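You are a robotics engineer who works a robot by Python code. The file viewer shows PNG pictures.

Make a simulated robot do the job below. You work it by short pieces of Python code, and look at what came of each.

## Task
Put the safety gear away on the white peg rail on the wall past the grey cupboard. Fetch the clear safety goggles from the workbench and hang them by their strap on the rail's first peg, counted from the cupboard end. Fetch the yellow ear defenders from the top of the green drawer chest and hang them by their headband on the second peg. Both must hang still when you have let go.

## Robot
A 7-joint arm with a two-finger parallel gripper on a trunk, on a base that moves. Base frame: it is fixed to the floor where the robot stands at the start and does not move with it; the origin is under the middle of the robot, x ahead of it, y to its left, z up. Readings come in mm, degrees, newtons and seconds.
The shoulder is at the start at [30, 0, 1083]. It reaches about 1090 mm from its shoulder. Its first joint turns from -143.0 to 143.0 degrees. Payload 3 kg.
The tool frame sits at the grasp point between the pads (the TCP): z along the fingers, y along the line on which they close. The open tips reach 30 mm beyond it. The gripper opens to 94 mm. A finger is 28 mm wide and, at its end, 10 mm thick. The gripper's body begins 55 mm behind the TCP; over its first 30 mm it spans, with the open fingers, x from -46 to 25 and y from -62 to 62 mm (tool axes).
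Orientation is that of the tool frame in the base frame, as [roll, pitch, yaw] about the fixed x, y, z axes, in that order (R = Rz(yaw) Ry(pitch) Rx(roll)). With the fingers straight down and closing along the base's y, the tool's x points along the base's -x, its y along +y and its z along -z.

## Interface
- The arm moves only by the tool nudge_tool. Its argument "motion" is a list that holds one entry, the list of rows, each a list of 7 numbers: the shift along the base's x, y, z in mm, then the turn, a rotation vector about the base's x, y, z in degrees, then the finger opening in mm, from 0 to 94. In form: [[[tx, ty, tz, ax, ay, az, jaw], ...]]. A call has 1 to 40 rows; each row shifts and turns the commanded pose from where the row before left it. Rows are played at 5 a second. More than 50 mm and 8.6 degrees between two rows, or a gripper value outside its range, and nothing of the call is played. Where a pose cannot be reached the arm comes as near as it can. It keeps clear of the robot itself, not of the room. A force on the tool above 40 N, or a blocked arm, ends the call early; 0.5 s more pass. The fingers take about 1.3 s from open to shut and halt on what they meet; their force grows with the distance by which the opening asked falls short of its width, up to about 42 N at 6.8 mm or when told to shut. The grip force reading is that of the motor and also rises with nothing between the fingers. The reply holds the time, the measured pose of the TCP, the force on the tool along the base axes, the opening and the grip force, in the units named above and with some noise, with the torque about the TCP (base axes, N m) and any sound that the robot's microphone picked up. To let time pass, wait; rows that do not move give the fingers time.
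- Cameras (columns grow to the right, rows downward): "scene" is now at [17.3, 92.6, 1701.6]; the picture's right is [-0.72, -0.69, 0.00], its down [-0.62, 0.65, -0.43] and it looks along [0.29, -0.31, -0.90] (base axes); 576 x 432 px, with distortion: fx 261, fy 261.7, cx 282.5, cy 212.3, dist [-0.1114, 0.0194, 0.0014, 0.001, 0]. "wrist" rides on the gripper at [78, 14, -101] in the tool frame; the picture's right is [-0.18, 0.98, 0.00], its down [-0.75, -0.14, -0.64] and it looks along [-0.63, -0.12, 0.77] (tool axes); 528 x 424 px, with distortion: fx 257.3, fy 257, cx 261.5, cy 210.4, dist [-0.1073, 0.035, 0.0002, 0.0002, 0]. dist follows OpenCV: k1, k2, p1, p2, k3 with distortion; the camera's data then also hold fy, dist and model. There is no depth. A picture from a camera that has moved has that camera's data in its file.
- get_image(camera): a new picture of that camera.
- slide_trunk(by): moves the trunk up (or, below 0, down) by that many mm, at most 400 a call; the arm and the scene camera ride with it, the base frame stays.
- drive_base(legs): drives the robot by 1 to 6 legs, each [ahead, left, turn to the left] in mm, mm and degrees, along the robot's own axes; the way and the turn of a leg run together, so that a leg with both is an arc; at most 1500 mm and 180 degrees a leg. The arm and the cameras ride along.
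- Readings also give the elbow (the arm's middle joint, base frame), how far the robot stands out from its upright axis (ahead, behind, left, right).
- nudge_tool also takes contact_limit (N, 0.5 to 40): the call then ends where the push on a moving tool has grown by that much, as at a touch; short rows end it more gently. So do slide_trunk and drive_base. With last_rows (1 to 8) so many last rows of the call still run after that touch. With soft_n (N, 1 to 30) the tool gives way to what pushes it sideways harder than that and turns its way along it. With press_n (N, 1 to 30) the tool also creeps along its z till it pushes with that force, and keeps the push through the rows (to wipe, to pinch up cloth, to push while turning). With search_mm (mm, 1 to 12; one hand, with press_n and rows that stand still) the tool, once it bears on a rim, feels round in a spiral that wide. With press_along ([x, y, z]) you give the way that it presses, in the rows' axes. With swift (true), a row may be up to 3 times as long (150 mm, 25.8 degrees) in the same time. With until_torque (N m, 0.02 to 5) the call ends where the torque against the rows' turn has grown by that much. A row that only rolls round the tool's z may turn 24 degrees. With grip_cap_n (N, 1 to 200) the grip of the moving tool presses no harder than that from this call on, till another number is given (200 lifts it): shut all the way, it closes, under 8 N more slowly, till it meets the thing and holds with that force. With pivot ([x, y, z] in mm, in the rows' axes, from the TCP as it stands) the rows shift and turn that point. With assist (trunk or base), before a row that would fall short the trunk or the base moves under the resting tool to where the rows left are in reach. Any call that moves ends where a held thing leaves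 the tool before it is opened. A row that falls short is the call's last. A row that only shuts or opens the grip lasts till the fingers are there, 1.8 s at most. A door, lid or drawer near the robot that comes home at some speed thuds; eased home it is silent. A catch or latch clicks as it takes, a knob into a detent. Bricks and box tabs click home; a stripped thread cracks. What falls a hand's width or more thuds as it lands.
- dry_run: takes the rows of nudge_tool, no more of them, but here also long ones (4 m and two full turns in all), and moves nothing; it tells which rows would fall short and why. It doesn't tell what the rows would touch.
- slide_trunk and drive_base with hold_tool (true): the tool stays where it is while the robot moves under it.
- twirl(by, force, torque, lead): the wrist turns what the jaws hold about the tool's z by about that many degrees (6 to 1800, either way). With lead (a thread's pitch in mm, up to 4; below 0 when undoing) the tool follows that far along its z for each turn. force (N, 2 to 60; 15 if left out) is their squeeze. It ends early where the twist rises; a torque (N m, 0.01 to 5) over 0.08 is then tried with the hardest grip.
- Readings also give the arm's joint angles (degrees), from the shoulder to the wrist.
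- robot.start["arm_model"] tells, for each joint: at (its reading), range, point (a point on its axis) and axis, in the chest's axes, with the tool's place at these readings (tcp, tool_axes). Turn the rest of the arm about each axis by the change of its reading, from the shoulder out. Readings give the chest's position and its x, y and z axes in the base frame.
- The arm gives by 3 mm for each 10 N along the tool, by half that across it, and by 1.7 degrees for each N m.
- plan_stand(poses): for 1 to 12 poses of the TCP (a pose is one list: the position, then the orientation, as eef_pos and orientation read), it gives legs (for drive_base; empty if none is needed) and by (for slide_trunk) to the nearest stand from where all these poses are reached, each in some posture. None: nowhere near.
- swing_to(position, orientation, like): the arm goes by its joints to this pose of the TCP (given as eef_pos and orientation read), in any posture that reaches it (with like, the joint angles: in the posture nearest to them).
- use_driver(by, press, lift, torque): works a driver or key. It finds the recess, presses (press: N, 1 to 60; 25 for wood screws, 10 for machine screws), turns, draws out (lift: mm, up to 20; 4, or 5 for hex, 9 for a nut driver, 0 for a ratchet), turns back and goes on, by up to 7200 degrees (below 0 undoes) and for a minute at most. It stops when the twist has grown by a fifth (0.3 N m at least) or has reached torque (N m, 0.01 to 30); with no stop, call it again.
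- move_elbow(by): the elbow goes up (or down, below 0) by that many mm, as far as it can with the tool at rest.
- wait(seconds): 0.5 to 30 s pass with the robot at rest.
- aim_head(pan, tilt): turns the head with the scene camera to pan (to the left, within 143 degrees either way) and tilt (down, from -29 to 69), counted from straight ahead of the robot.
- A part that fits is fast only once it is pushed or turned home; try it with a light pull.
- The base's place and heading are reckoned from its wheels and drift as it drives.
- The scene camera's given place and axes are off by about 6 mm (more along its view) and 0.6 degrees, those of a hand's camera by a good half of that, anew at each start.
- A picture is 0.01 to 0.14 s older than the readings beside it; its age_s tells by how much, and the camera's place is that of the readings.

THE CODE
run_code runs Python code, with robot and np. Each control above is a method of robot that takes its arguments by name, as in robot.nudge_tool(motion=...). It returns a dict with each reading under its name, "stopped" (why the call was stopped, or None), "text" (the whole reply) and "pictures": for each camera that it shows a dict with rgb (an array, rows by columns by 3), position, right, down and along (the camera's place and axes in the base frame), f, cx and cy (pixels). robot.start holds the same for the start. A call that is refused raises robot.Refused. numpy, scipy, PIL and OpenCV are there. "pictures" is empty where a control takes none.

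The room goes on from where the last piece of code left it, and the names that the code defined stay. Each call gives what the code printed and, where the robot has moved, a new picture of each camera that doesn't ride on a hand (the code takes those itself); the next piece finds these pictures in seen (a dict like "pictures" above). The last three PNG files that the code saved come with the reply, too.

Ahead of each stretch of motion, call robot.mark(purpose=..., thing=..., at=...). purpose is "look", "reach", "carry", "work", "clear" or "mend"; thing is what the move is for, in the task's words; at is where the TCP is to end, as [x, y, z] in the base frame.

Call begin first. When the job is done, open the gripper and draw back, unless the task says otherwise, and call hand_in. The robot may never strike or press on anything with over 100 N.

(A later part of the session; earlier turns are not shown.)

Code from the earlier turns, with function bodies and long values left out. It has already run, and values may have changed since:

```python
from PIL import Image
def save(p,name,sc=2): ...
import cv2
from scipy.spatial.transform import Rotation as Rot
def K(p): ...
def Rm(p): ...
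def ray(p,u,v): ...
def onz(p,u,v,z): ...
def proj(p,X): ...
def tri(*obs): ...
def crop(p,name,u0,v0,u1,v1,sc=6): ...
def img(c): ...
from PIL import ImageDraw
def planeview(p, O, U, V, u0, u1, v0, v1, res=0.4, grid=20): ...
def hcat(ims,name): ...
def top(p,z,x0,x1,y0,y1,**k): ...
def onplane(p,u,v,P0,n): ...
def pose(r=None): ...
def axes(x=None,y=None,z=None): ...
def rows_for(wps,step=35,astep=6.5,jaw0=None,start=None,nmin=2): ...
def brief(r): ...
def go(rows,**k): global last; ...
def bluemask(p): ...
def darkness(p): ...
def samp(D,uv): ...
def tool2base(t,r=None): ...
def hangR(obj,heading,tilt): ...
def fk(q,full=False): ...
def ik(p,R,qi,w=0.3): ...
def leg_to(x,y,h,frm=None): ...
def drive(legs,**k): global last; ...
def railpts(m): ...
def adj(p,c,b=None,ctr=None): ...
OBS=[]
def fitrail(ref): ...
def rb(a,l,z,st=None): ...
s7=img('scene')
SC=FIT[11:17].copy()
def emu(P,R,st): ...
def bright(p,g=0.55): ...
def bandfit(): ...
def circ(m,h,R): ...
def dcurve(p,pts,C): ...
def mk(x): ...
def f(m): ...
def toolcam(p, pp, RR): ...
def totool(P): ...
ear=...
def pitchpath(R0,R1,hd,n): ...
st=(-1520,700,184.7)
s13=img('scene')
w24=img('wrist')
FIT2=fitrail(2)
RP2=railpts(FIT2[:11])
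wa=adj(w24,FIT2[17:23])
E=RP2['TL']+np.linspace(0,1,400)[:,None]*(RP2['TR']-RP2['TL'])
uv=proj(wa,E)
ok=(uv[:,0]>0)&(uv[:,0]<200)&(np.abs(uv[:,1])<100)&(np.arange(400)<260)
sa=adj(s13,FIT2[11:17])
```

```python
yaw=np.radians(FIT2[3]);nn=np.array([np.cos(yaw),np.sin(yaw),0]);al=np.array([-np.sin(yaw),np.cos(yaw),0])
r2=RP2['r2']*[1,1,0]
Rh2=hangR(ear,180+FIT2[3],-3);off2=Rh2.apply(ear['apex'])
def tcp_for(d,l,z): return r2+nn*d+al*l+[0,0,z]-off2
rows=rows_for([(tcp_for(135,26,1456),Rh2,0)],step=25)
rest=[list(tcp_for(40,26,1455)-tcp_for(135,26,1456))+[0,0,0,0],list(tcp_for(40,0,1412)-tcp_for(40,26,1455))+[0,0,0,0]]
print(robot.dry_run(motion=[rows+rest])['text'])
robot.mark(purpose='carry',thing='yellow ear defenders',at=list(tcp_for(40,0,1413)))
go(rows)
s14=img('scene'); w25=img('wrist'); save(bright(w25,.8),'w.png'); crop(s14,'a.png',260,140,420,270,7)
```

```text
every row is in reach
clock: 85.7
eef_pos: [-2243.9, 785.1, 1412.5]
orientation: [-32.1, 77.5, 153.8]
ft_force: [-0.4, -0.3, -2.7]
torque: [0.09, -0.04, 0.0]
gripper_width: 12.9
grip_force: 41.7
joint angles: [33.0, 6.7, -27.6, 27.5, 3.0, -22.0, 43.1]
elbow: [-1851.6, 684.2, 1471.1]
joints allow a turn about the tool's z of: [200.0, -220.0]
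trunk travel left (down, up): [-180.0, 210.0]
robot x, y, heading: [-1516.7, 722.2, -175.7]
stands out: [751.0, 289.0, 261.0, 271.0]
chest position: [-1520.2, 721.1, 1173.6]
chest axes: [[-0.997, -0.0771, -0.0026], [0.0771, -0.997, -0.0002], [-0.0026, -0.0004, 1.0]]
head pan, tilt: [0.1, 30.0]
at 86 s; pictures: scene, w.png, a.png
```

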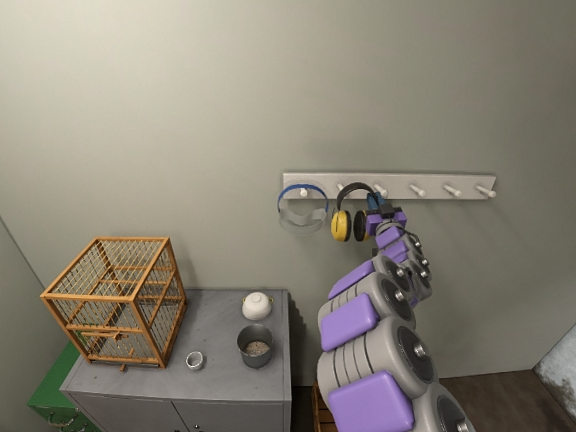

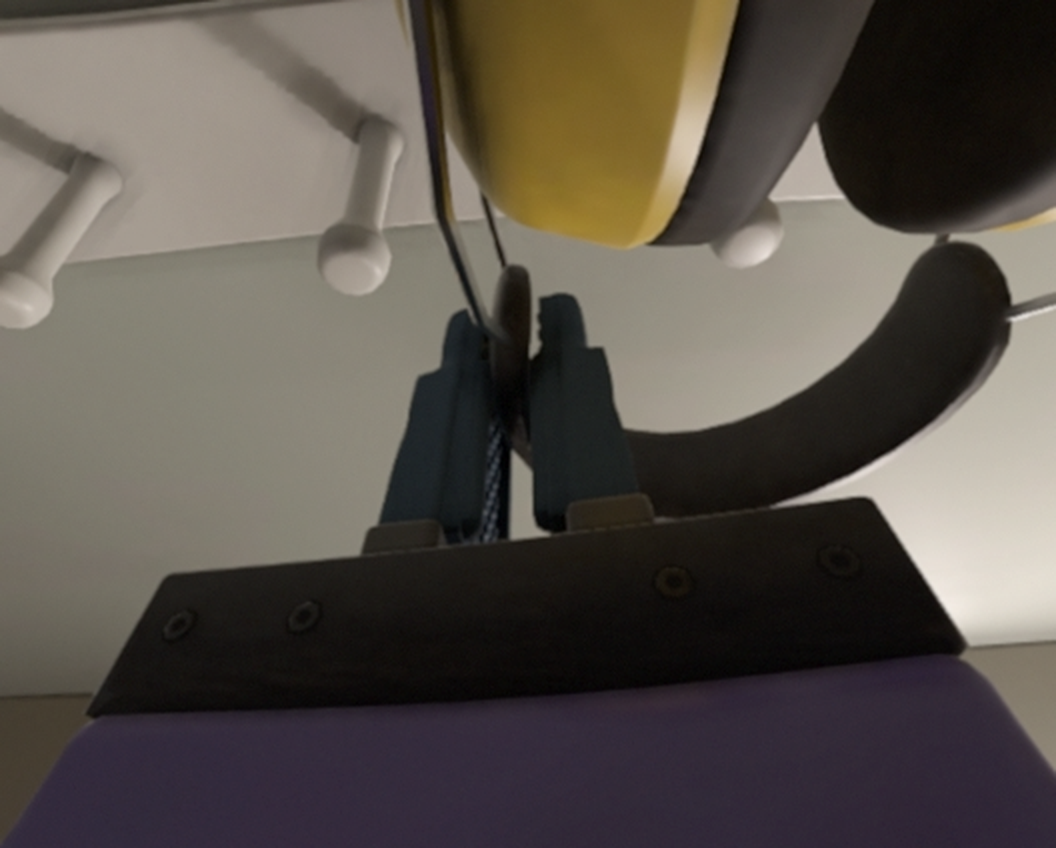

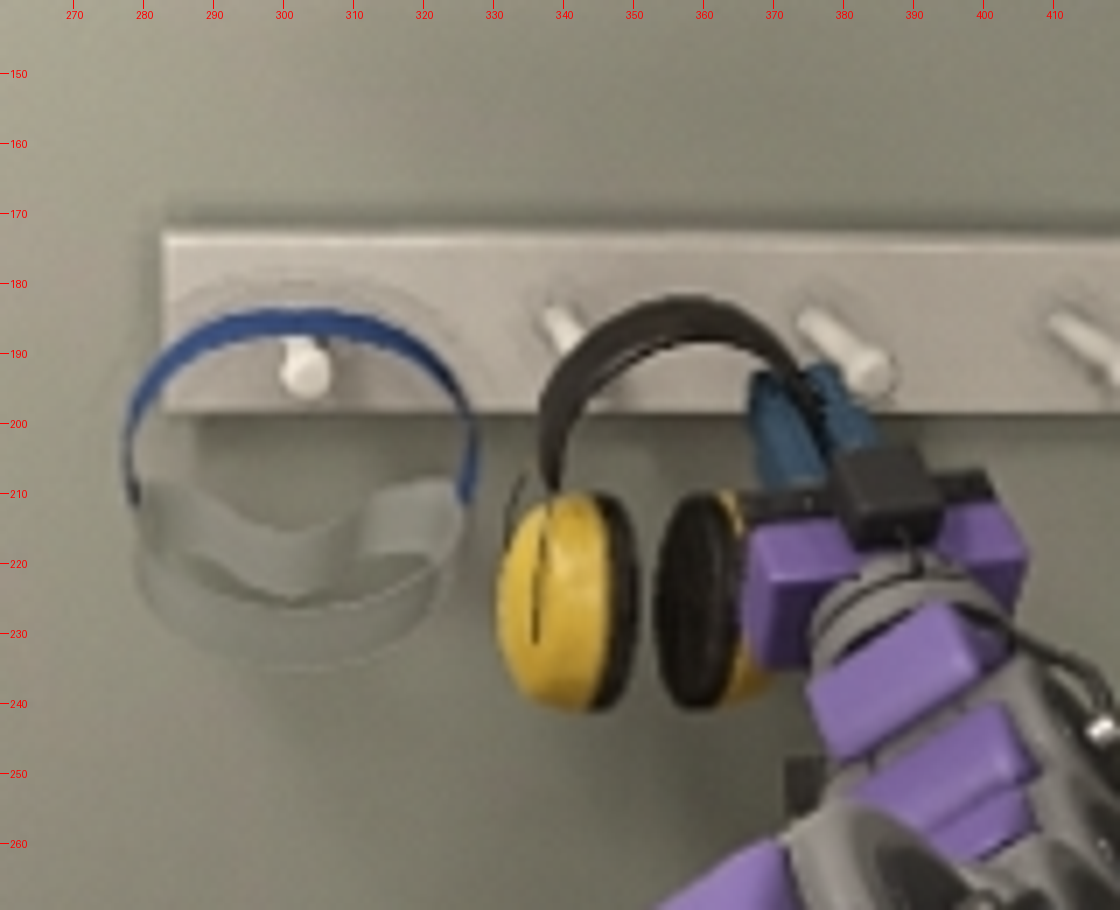

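```python
print({k:proj(adj(w25,FIT2[17:23]),RP2[k])[0] for k in('k2','k3','r3','k4','r4')})
OBS.append((w25,1,2,{'k2':(374,119),'k3':(176,133.5),'r3':(189.5,69),'k4':(8,152),'r4':(48,87.5)}))
FIT3=fitrail(2);RP3=railpts(FIT3[:11]);print({k:RP3[k] for k in('r1','k1','r2','k2','k3')})
yaw=np.radians(FIT3[3]);nn=np.array([np.cos(yaw),np.sin(yaw),0]);al=np.array([-np.sin(yaw),np.cos(yaw),0]);r2=RP3['r2']*[1,1,0]
def railc(P): return np.array([(P-r2)@nn,(P-r2)@al,P[2]])
print({k:railc(tool2base(ear[k])) for k in('apex','c','cups')},railc(pose()[0]))
sa=adj(s14,FIT3[11:17]);Pp=r2+nn*railc(tool2base(ear['apex']))[0]
hcat([planeview(sa,Pp,al,[0,0,1],-70,130,1250,1490,res=.35,grid=10),planeview(sa,r2+nn*48,al,[0,0,1],-220,-20,1220,1460,res=.35,grid=10)],'c.png')
```

```text
{'k2': array([374.74, 115.61]), 'k3': array([181.51, 129.07]), 'r3': array([195.06,  69.35]), 'k4': array([ 10.3 , 147.22]), 'r4': array([55.84, 86.28])}
rms 1.0450698091794703
[-2362.54   570.95  1400.74     5.     126.29    77.57     7.55    62.35
    61.81    40.65    48.59    -5.13     0.12   -14.86    -0.28    -0.01
    -0.03     1.22     0.05     2.37     0.01     0.23    -0.09     7.43
    -8.31    -0.05     1.8     -5.02     0.21]
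[2.57 1.02 0.44 0.14 0.56 0.52 0.16 0.44 1.34 0.68 0.45 2.14 2.23 3.5
 0.14 0.14 0.08 0.56 1.53 1.71 0.08 0.07 0.07 2.49 3.84 0.2  0.79 3.19
 0.2 ]
{'r1': array([-2362.54,   570.95,  1400.74]), 'k1': array([-2285.94,   577.66,  1410.93]), 'r2': array([-2373.55,   696.76,  1400.74]), 'k2': array([-2296.96,   703.47,  1410.93]), 'k3': array([-2307.97,   829.28,  1410.93])}
{'apex': array([ 133.17,   25.04, 1453.7 ]), 'c': array([ 135.83,   25.15, 1399.77]), 'cups': array([ 139.78,   25.31, 1319.87])} [ 136.87   76.69 1412.5 ]
at 86 s; pictures: c.png
```

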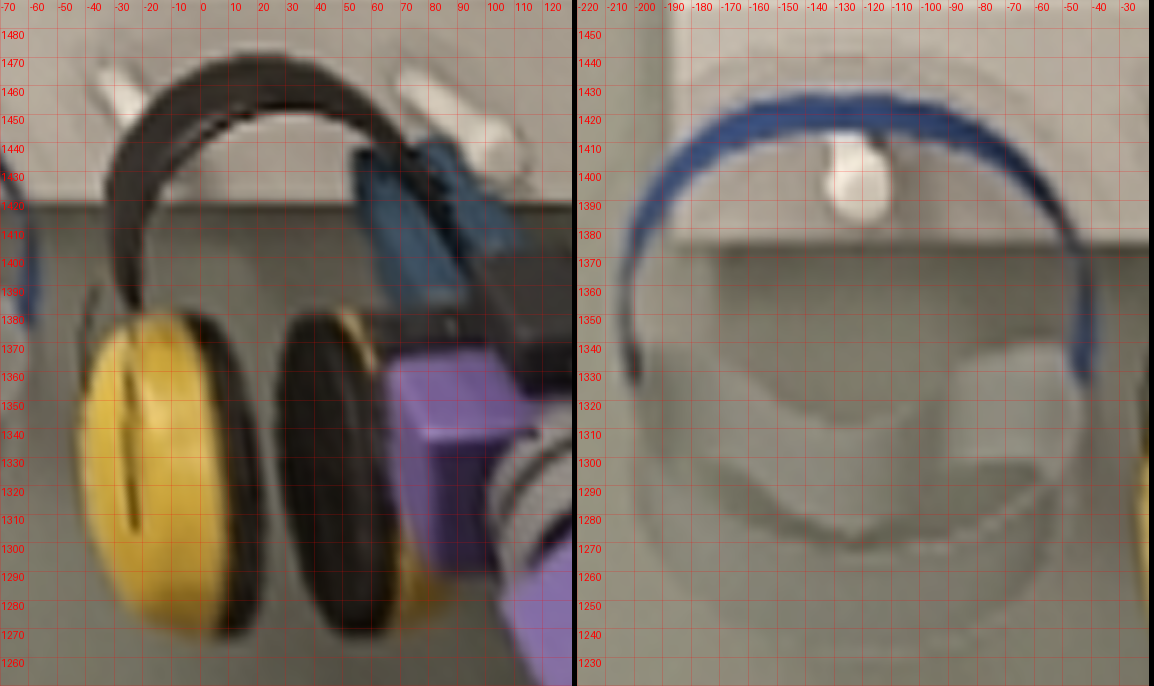

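```python
Rv=hangR(ear,180+FIT3[3],-3)
def earpose(d,l,z,roll):
    """d,l,z of the band's inner top when upright; roll about the loop's centre"""
    c=r2+nn*d+al*l+[0,0,z]-Rv.apply(ear['apex']-ear['c'])
    R=Rot.from_rotvec(nn*roll,degrees=True)*Rv
    return c-R.apply(ear['c']),R,0
rows=rows_for([earpose(112,26,1455,8),earpose(39,26,1452,8)],step=14,astep=3.5)
print(len(rows),robot.dry_run(motion=[rows])['text'])
go(rows,contact_limit=5)
s15=img('scene'); w26=img('wrist'); save(bright(w26,.8),'w.png'); crop(s15,'a.png',260,140,420,270,7)
print({k:railc(tool2base(ear[k])) for k in('apex','c','cups')})
```

```text
10 every row is in reach
clock: 90.5
eef_pos: [-2335.7, 776.2, 1418.3]
orientation: [-56.9, 72.7, 130.0]
ft_force: [2.1, 0.1, -2.8]
torque: [0.12, -0.2, 0.0]
gripper_width: 12.9
grip_force: 41.9
joint angles: [44.2, 11.1, -27.3, 18.4, -1.1, -15.4, 29.9]
elbow: [-1900.2, 733.7, 1457.3]
joints allow a turn about the tool's z of: [180.0, -200.0]
trunk travel left (down, up): [-182.0, 208.0]
robot x, y, heading: [-1516.7, 722.3, -175.7]
stands out: [844.0, 289.0, 261.0, 271.0]
chest position: [-1520.4, 722.1, 1174.0]
chest axes: [[-0.997, -0.0771, -0.0027], [0.0771, -0.997, 0.0002], [-0.0027, 0.0, 1.0]]
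head pan, tilt: [0.1, 30.0]
stopped in row 10: the force on the tool changed by as much as was asked; the commanded pose now lies on the row's line, as far along as the tool got
{'apex': array([  40.55,   19.04, 1452.02]), 'c': array([  44.05,   26.5 , 1398.65]), 'cups': array([  49.23,   37.56, 1319.59])}
at 90 s; pictures: scene, w.png, a.png
```

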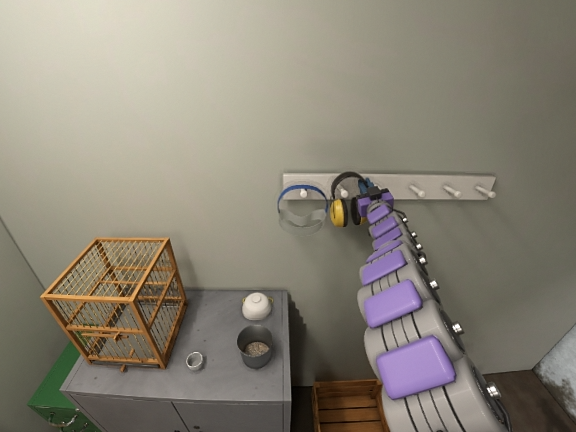

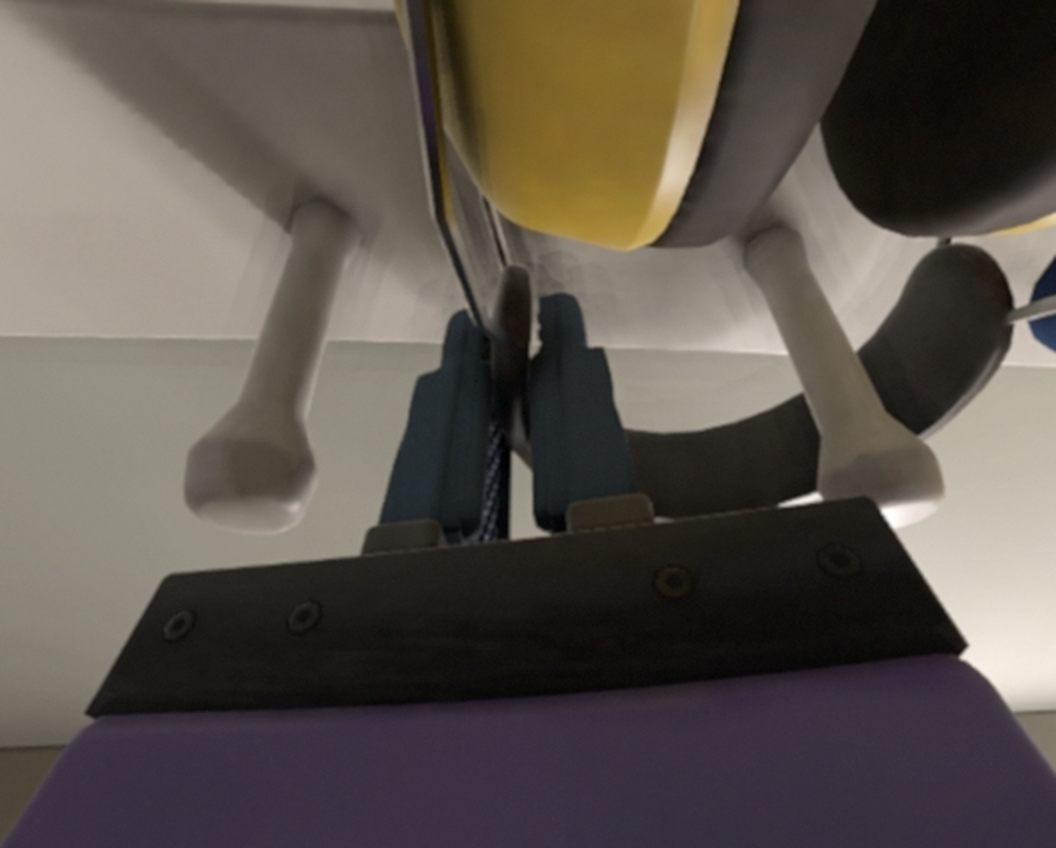

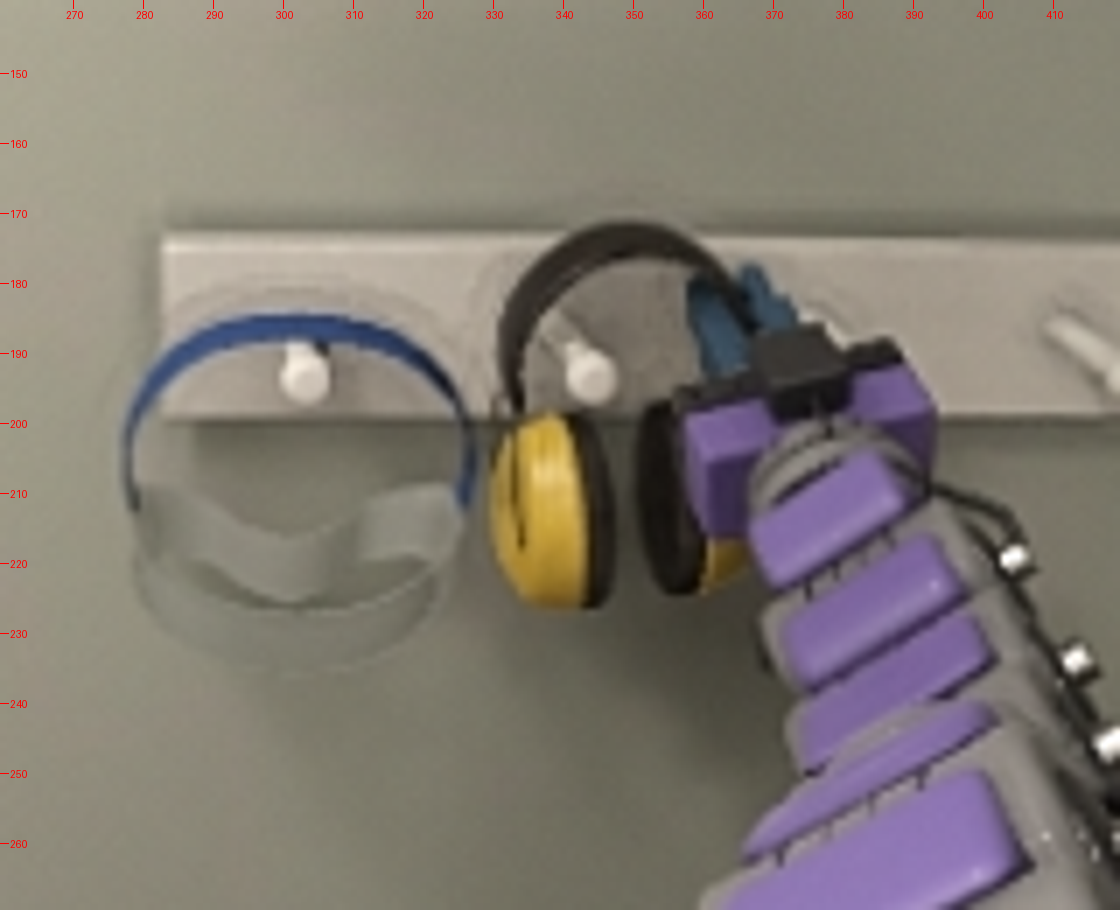

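```python
wa=adj(w26,FIT3[17:23])
print({k:proj(wa,RP3[k])[0] for k in('k2','r2','k3','r3')})
for nm,a,b in [('r3',(189.5,69),(160,111)),('k3',(176,133.5),(123,250))]:
    X,e=tri((adj(w25,FIT3[17:23]),*a),(wa,*b));print(nm,railc(X),e)
print('r2',railc(onplane(wa,387,124,RP3['r2'],nn)),'r3',railc(onplane(wa,160,111,RP3['r2'],nn)))
# band outline in the hand: fit lower/upper rims to the wrist picture
rear=[(318,215),(335,216.5),(360,213),(385,205),(400,197),(433,172),(447,152),(456,134)]
front=[(335,258),(360,256.5),(385,251),(400,247),(465,217),(485,198),(498,180),(504,163)]
crop(bright(w26,.7),'a.png',290,100,528,280,4)
im=Image.open('a.png');d=ImageDraw.Draw(im)
for h,col in((-15,(255,0,0)),(15,(0,255,0))):
    a=np.radians(np.arange(0,205,5));Pp=ear['c']+np.outer(49*np.cos(a),ear['L'])+np.outer(55*np.sin(a),ear['A'])+h*ear['N']
    for u_,v_ in proj(w26,tool2base(Pp)): x,y=(u_-290+.5)*4,(v_-100+.5)*4;d.ellipse([x-2,y-2,x+2,y+2],fill=col)
dpeg=(RP3['k2']-RP3['r2']);dpeg/=np.linalg.norm(dpeg)
for t in range(0,80,10):
    u_,v_=proj(wa,RP3['r2']+dpeg*t)[0];x,y=(u_-290+.5)*4,(v_-100+.5)*4;d.ellipse([x-2,y-2,x+2,y+2],fill=(0,0,255));d.text((x+4,y),str(t),fill=(0,0,255))
im.save('a.png')
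```

```text
{'k2': array([436.94, 246.18]), 'r2': array([383.87, 126.1 ]), 'k3': array([125.64, 245.71]), 'r3': array([163.01, 115.57])}
r3 [  -7.37  129.56 1402.18] [array([-0.4, -0.1]), array([0.6, 0.2])]
k3 [  79.63  126.21 1409.51] [array([0.3, 0.1]), array([-0.5, -0.1])]
r2 [   0.     -1.33 1399.2 ] r3 [   0.    127.39 1398.05]
at 90 s; pictures: a.png
```

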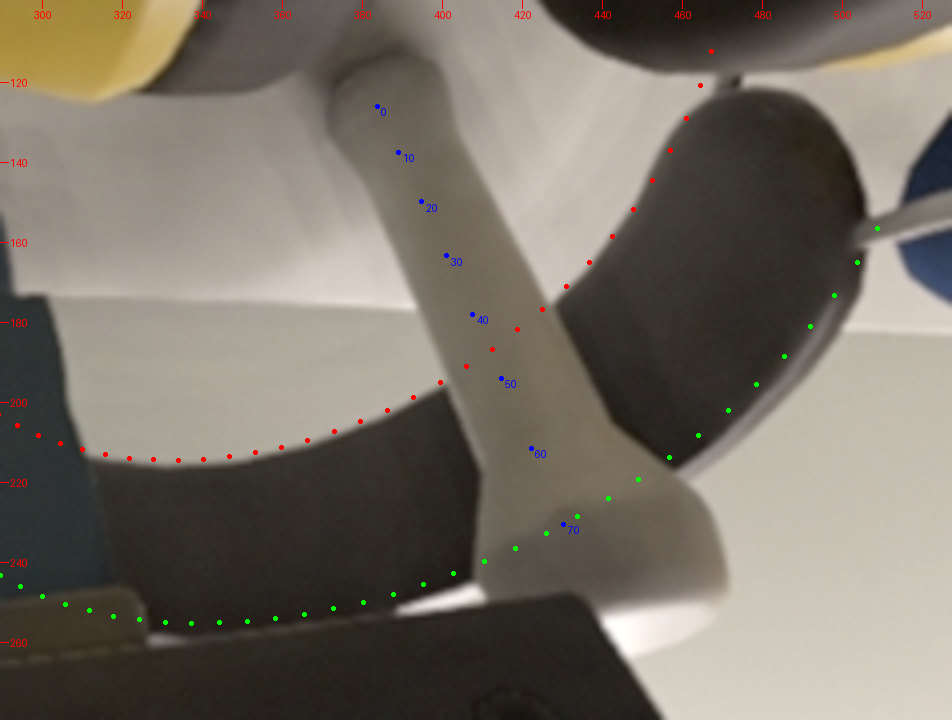

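```python
rows=rows_for([earpose(41,21,1434,7),earpose(40,2.5,1419,3)],step=6,astep=1.2)
print(len(rows))
go(rows,contact_limit=6)
s16=img('scene'); w27=img('wrist'); save(bright(w27,.8),'w.png'); crop(s16,'a.png',260,140,420,270,7)
print({k:railc(tool2base(ear[k])) for k in('apex','c','cups')})
```

```text
10
clock: 93.1
eef_pos: [-2332.9, 751.9, 1381.9]
orientation: [-41.1, 75.3, 144.7]
ft_force: [-0.6, 0.0, -1.9]
torque: [0.13, -0.04, -0.04]
gripper_width: 12.9
grip_force: 41.7
joint angles: [38.6, 11.9, -27.8, 20.2, 9.0, -17.2, 26.2]
elbow: [-1906.2, 707.6, 1433.6]
joints allow a turn about the tool's z of: [180.0, -200.0]
trunk travel left (down, up): [-182.0, 208.0]
robot x, y, heading: [-1516.7, 722.3, -175.7]
stands out: [844.0, 289.0, 261.0, 271.0]
chest position: [-1520.8, 722.0, 1174.0]
chest axes: [[-0.997, -0.0771, -0.0031], [0.0771, -0.997, 0.0001], [-0.0031, -0.0001, 1.0]]
head pan, tilt: [0.1, 30.0]
{'apex': array([  41.67,   -2.33, 1420.38]), 'c': array([  43.83,    0.58, 1366.5 ]), 'cups': array([  47.04,    4.9 , 1286.68])}
at 93 s; pictures: scene, w.png, a.png
```

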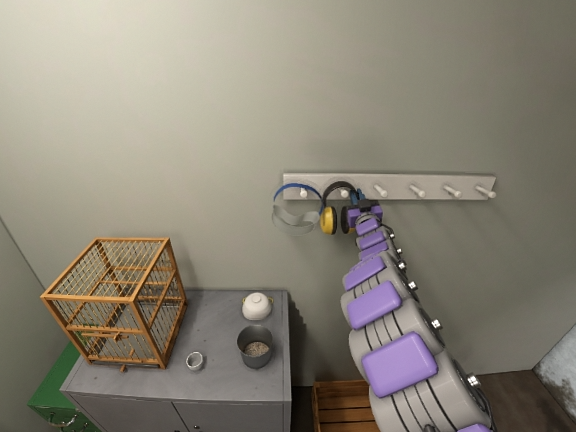

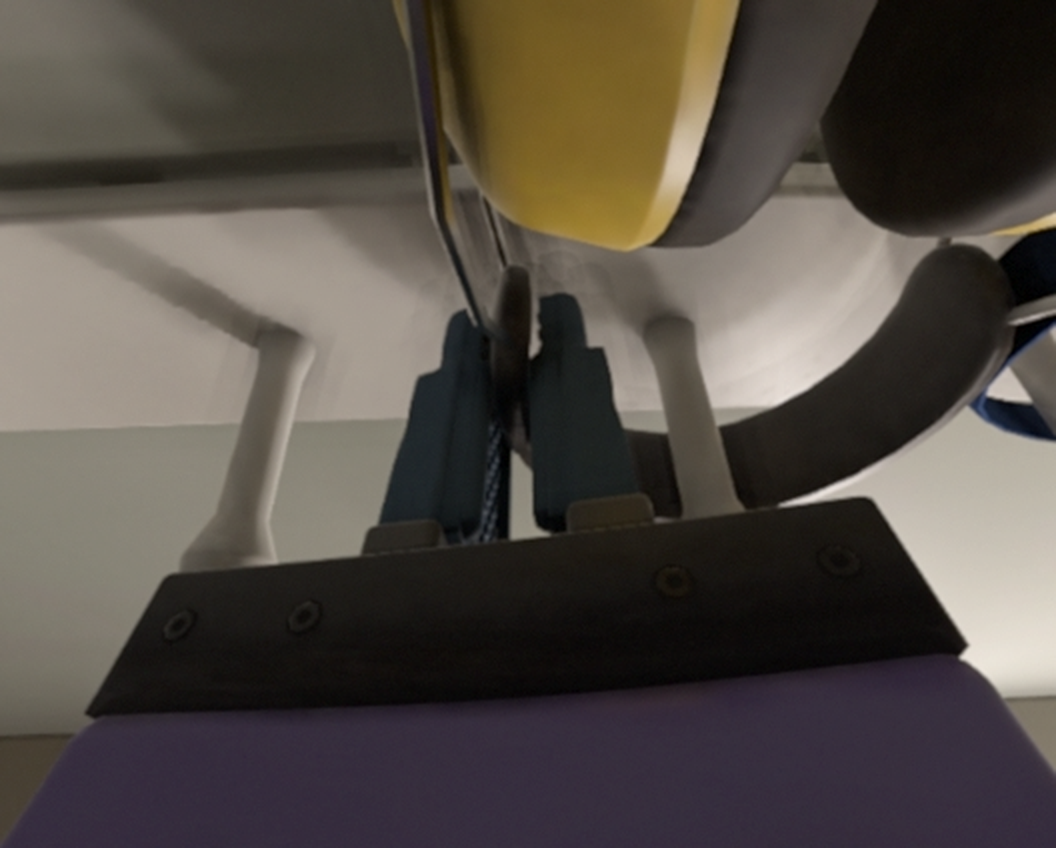

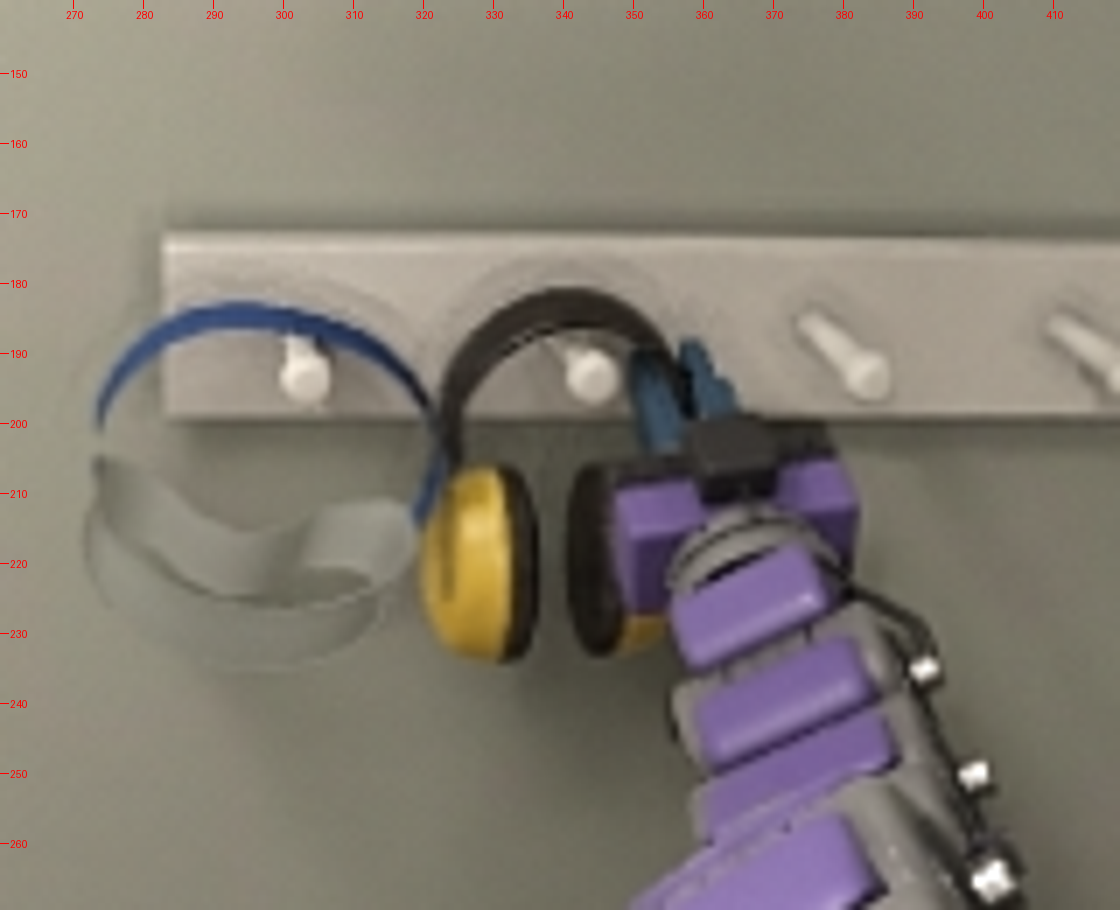

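```python
st_=[list(al*1.0+[0,0,-2])+[0,0,0,0]]*2+[[0,0,-1.5,0,0,0,0]]*2+[[0,0,-1,0,0,0,0]]*5
go(st_,contact_limit=2.5)
print({k:railc(tool2base(ear[k])) for k in('apex','c','cups')})
last=robot.wait(seconds=0.5);print(last['mean force'],last['torque'])
w28=img('wrist'); save(bright(w28,.8),'w.png')
```

```text
clock: 95.5
eef_pos: [-2334.3, 755.5, 1371.9]
orientation: [-41.0, 75.4, 145.0]
ft_force: [-0.1, 0.4, -0.8]
torque: [0.04, -0.07, -0.04]
gripper_width: 12.9
grip_force: 41.9
joint angles: [38.6, 12.2, -27.8, 20.3, 9.2, -17.6, 25.6]
elbow: [-1909.8, 712.7, 1430.2]
joints allow a turn about the tool's z of: [180.0, -200.0]
trunk travel left (down, up): [-182.0, 208.0]
robot x, y, heading: [-1516.7, 722.3, -175.7]
stands out: [844.0, 289.0, 261.0, 271.0]
chest position: [-1520.5, 721.9, 1174.0]
chest axes: [[-0.997, -0.0771, -0.0029], [0.0771, -0.997, 0.0], [-0.0029, -0.0002, 1.0]]
head pan, tilt: [0.1, 30.0]
stopped in row 8: the force on the tool changed by as much as was asked; the commanded pose now lies on the row's line, as far along as the tool got
{'apex': array([  40.74,    1.42, 1410.45]), 'c': array([  42.95,    4.26, 1356.58]), 'cups': array([  46.22,    8.48, 1276.75])}
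[-0.46, -0.03, -1.18] [0.07, 0.0, 0.0]
at 96 s; pictures: scene, w.png
```

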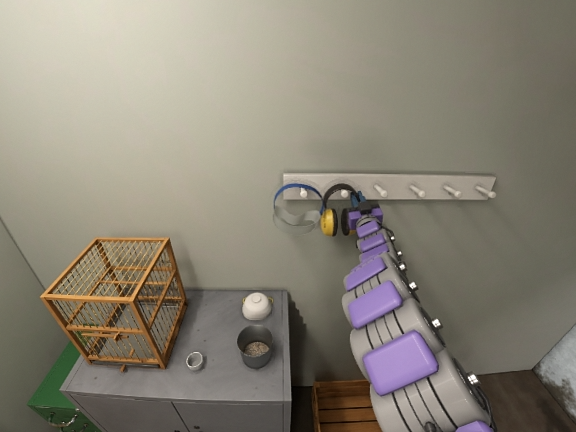

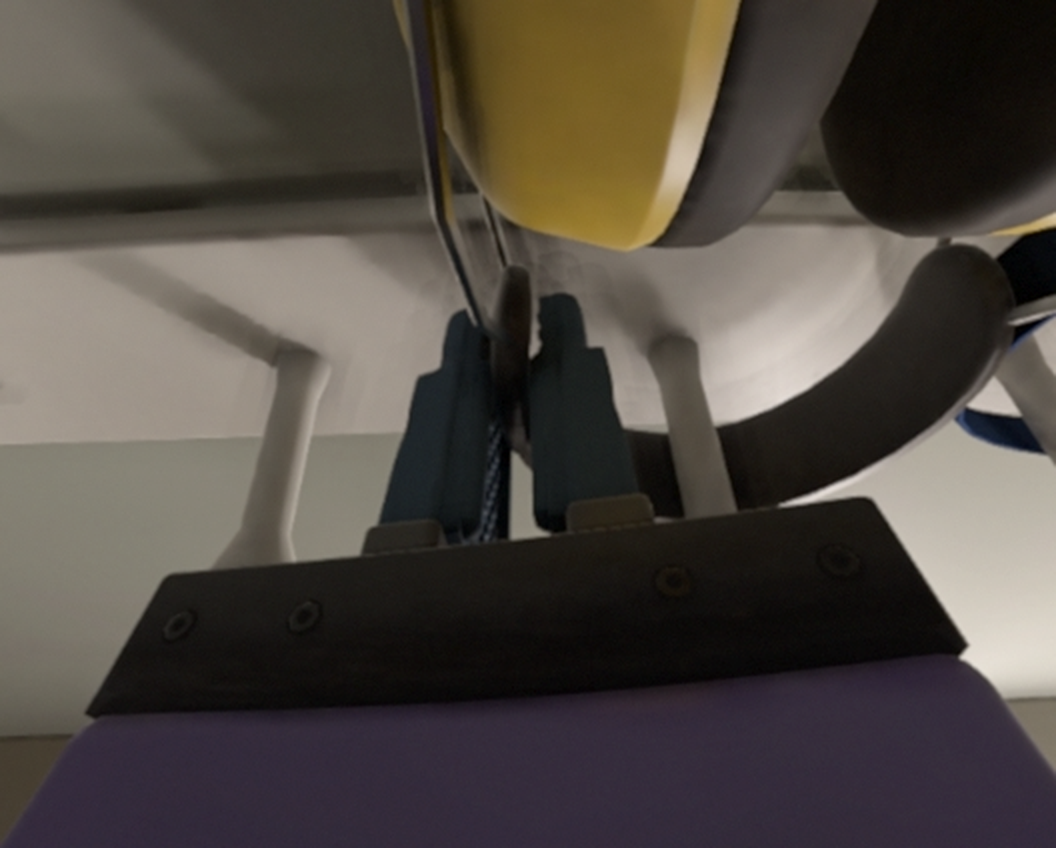

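```python
p,R=pose()
robot.mark(purpose='clear',thing='yellow ear defenders',at=list(p+nn*190+[0,0,-30]))
go([[0,0,0,0,0,0,16],[0,0,0,0,0,0,24],[0,0,0,0,0,0,34]])
s17=img('scene'); w29=img('wrist'); save(bright(w29,.8),'w.png'); crop(s17,'a.png',260,140,420,270,7)
```

```text
clock: 97.4
eef_pos: [-2333.5, 756.9, 1373.1]
orientation: [-41.7, 75.4, 144.3]
ft_force: [-0.8, 0.1, 0.5]
mean force: [0.24, 0.23, 0.19]
torque: [0.0, 0.0, -0.03]
gripper_width: 34.1
grip_force: 0.0
joint angles: [38.6, 12.2, -27.8, 20.3, 9.1, -17.5, 25.7]
elbow: [-1909.2, 709.0, 1428.7]
joints allow a turn about the tool's z of: [180.0, -200.0]
trunk travel left (down, up): [-182.0, 208.0]
robot x, y, heading: [-1516.7, 722.3, -175.7]
stands out: [843.0, 289.0, 261.0, 271.0]
chest position: [-1520.4, 721.9, 1174.0]
chest axes: [[-0.997, -0.0771, -0.0027], [0.0771, -0.997, 0.0], [-0.0027, -0.0002, 1.0]]
head pan, tilt: [0.1, 30.0]
at 97 s; pictures: scene, w.png, a.png
```

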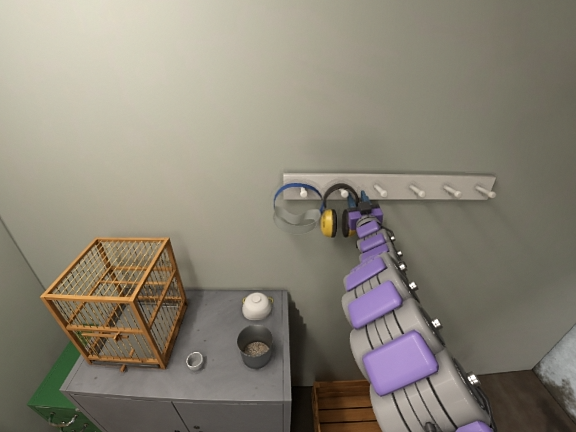

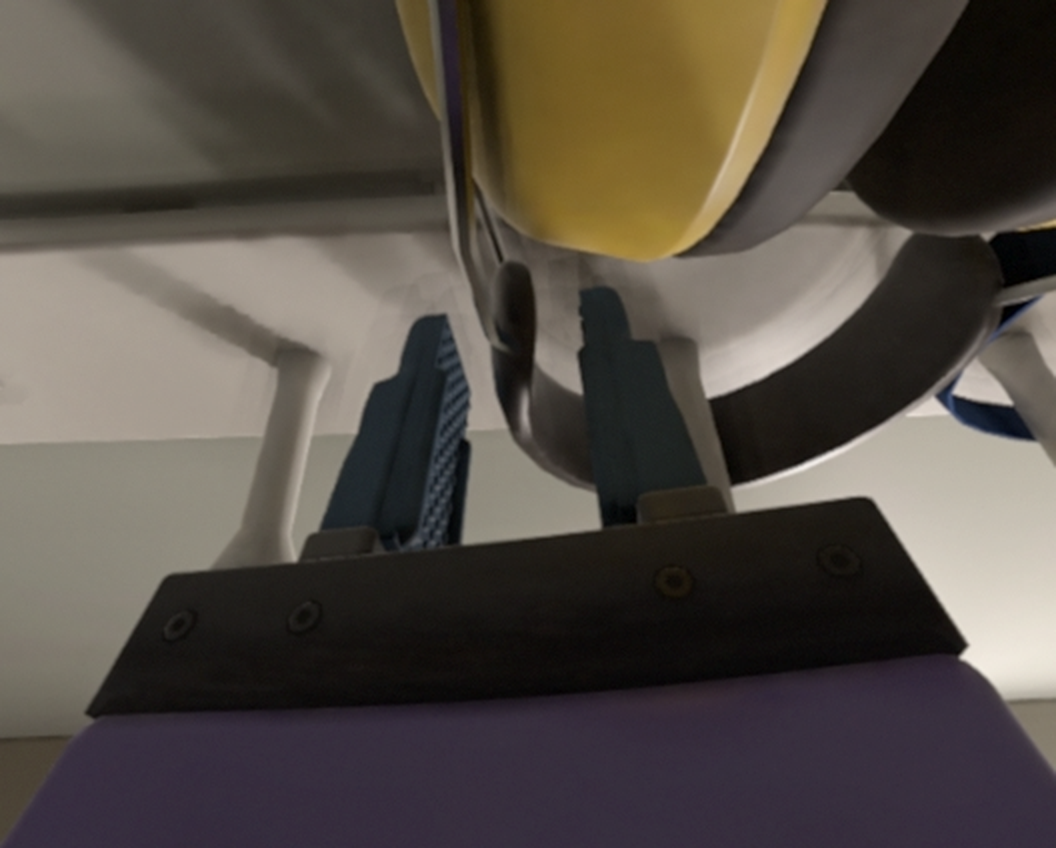

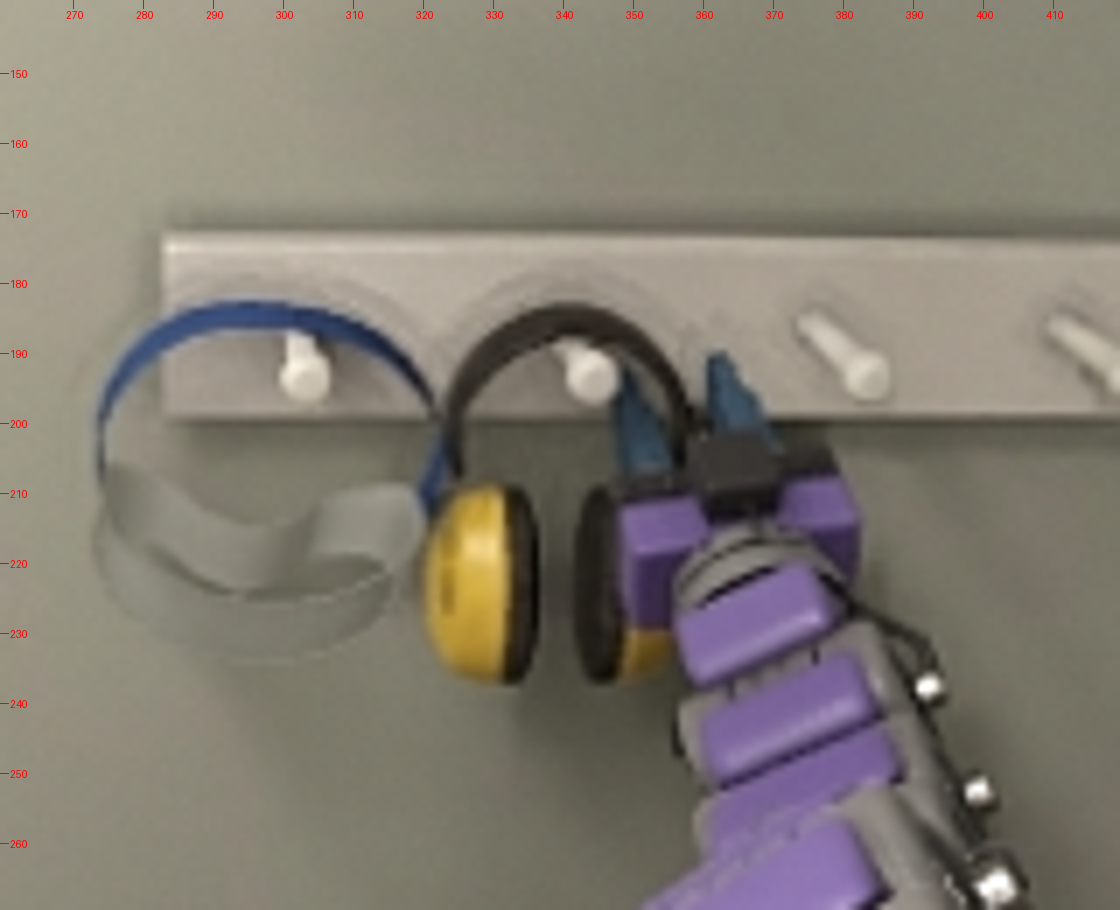

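```python
p,R=pose()
rows=rows_for([(p+nn*75,R,34),(p+nn*190+al*25,R,60)],jaw0=34,step=28)
print(robot.dry_run(motion=[rows])['text'])
robot.mark(purpose='clear',thing='yellow ear defenders',at=list(p+nn*190+al*25))
go(rows)
sA=img('scene');wA=img('wrist')
last=robot.wait(seconds=1.3)
sB=img('scene');wB=img('wrist')
crop(sB,'a.png',255,150,405,265,7); save(bright(wB,.8),'w.png')
def dif(a,b):
    A=cv2.GaussianBlur(a['rgb'].astype(np.float32),(0,0),1);B_=cv2.GaussianBlur(b['rgb'].astype(np.float32),(0,0),1);B_*=A.mean((0,1))/B_.mean((0,1));return np.abs(A-B_).max(2)
D=dif(wA,wB);Ds=dif(sA,sB)[170:245,265:370];print(D.max(),(D>15).sum(),Ds.max(),(Ds>15).sum())
Image.fromarray(np.clip(D*8,0,255).astype(np.uint8)).save('d.png')
```

```text
every row is in reach
clock: 100.4
eef_pos: [-2146.6, 795.5, 1372.9]
orientation: [-40.6, 75.3, 145.2]
ft_force: [-0.4, -0.4, 0.2]
torque: [-0.01, 0.0, -0.02]
gripper_width: 60.4
grip_force: 0.1
joint angles: [21.2, 5.4, -27.6, 36.0, 7.9, -29.7, 41.9]
elbow: [-1813.6, 661.8, 1454.4]
joints allow a turn about the tool's z of: [220.0, -220.0]
trunk travel left (down, up): [-175.0, 215.0]
robot x, y, heading: [-1516.7, 722.3, -175.7]
stands out: [654.0, 290.0, 261.0, 271.0]
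chest position: [-1519.5, 719.6, 1174.2]
chest axes: [[-0.997, -0.0772, -0.002], [0.0772, -0.997, -0.0004], [-0.0019, -0.0005, 1.0]]
head pan, tilt: [0.1, 30.0]
125.8389 2947 3.412449 0
at 102 s; pictures: scene, a.png, w.png, d.png
```

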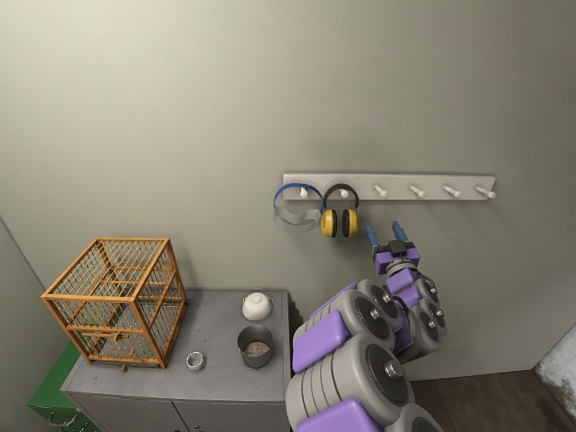

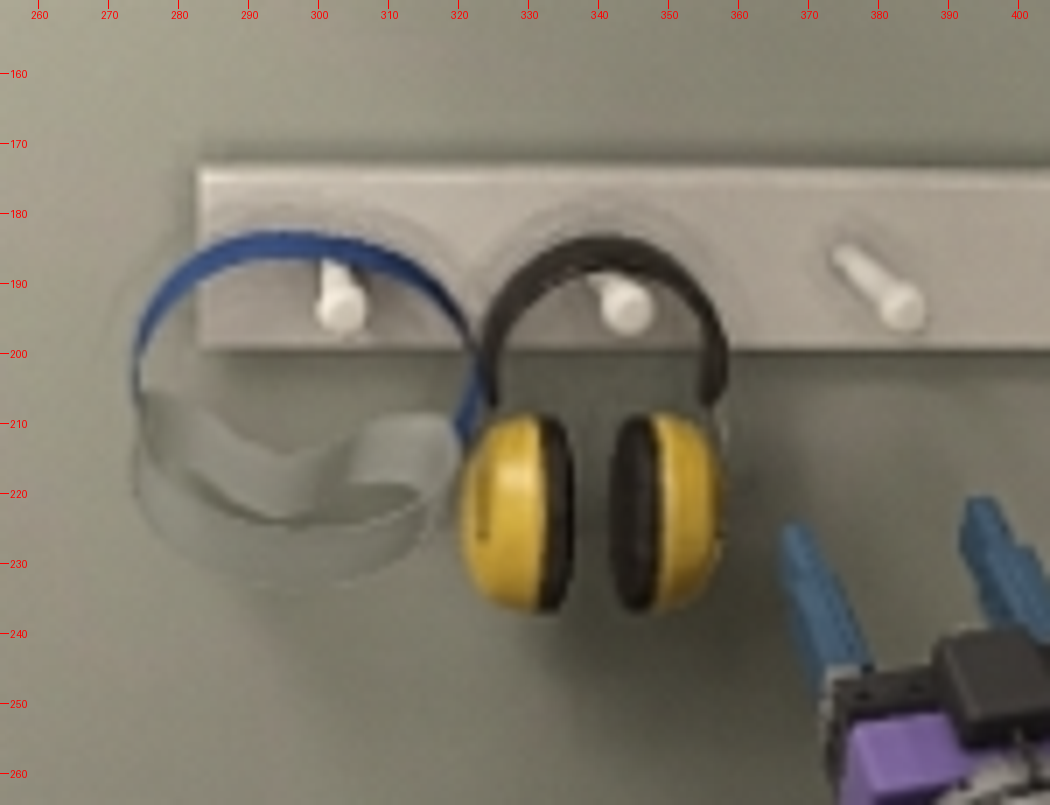

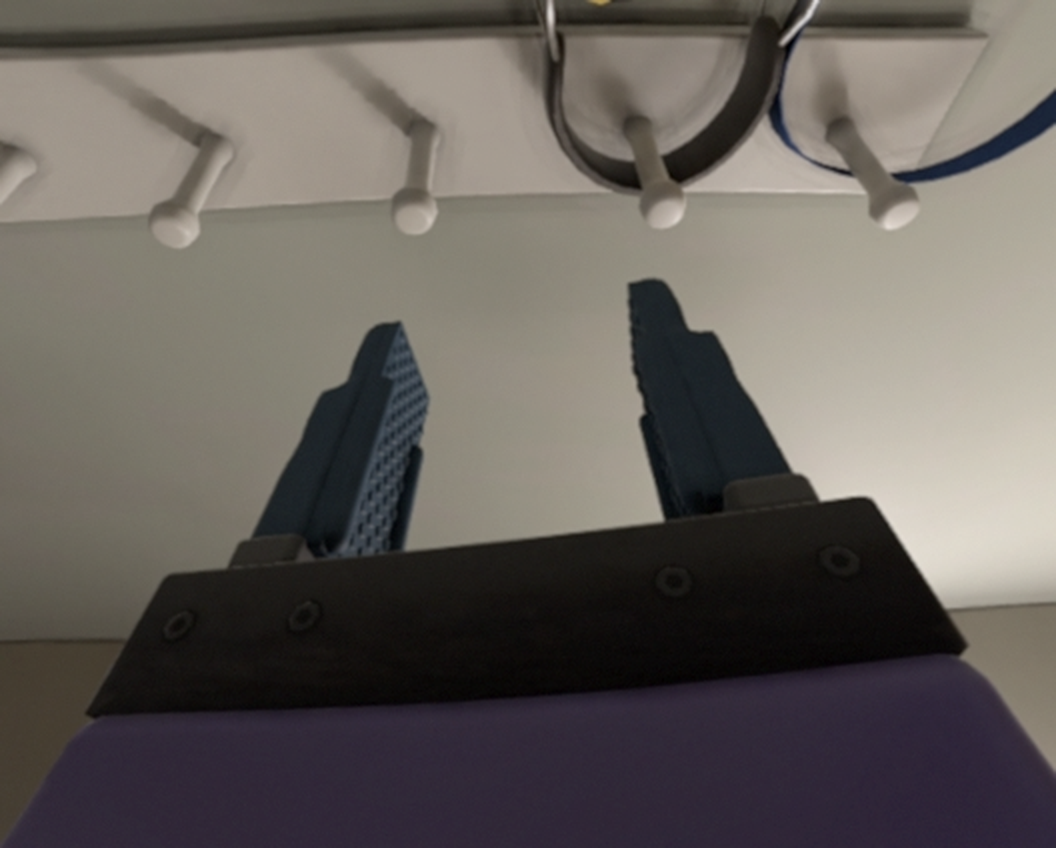

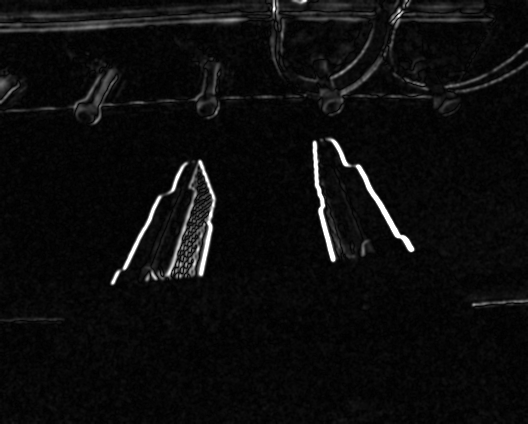

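```python
for t in (0.9,1.6):
    last=robot.wait(seconds=t);sC=img('scene');wC=img('wrist')
    D=dif(wB,wC)[:120,250:];Ds=dif(sB,sC)[170:245,265:370];print(last['clock'],D.max(),(D>15).sum(),Ds.max(),(Ds>15).sum())
print(last['text'])
```

```text
102.6 8.076218 0 3.585144 0
104.2 9.301697 0 4.1318436 0
clock: 104.2
eef_pos: [-2146.5, 795.4, 1372.9]
orientation: [-40.6, 75.2, 145.1]
ft_force: [-0.6, -0.5, -1.1]
mean force: [0.17, 0.11, 0.07]
torque: [0.04, 0.01, 0.02]
gripper_width: 60.4
grip_force: 0.0
joint angles: [21.2, 5.4, -27.7, 36.0, 7.9, -29.7, 41.8]
elbow: [-1813.6, 661.8, 1454.4]
trunk travel left (down, up): [-183.0, 207.0]
robot x, y, heading: [-1516.7, 722.3, -175.7]
stands out: [654.0, 289.0, 261.0, 271.0]
chest position: [-1519.4, 719.7, 1174.2]
chest axes: [[-0.997, -0.0771, -0.0019], [0.0771, -0.997, -0.0004], [-0.0019, -0.0005, 1.0]]
head pan, tilt: [0.1, 30.0]
at 104 s; pictures: scene
```

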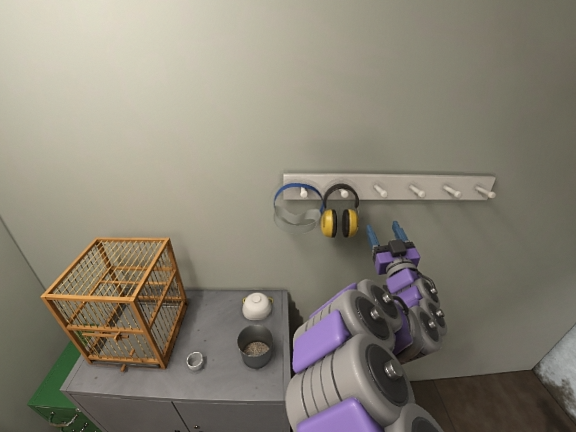

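Request:
hand_in()

```text
Handed in.
```

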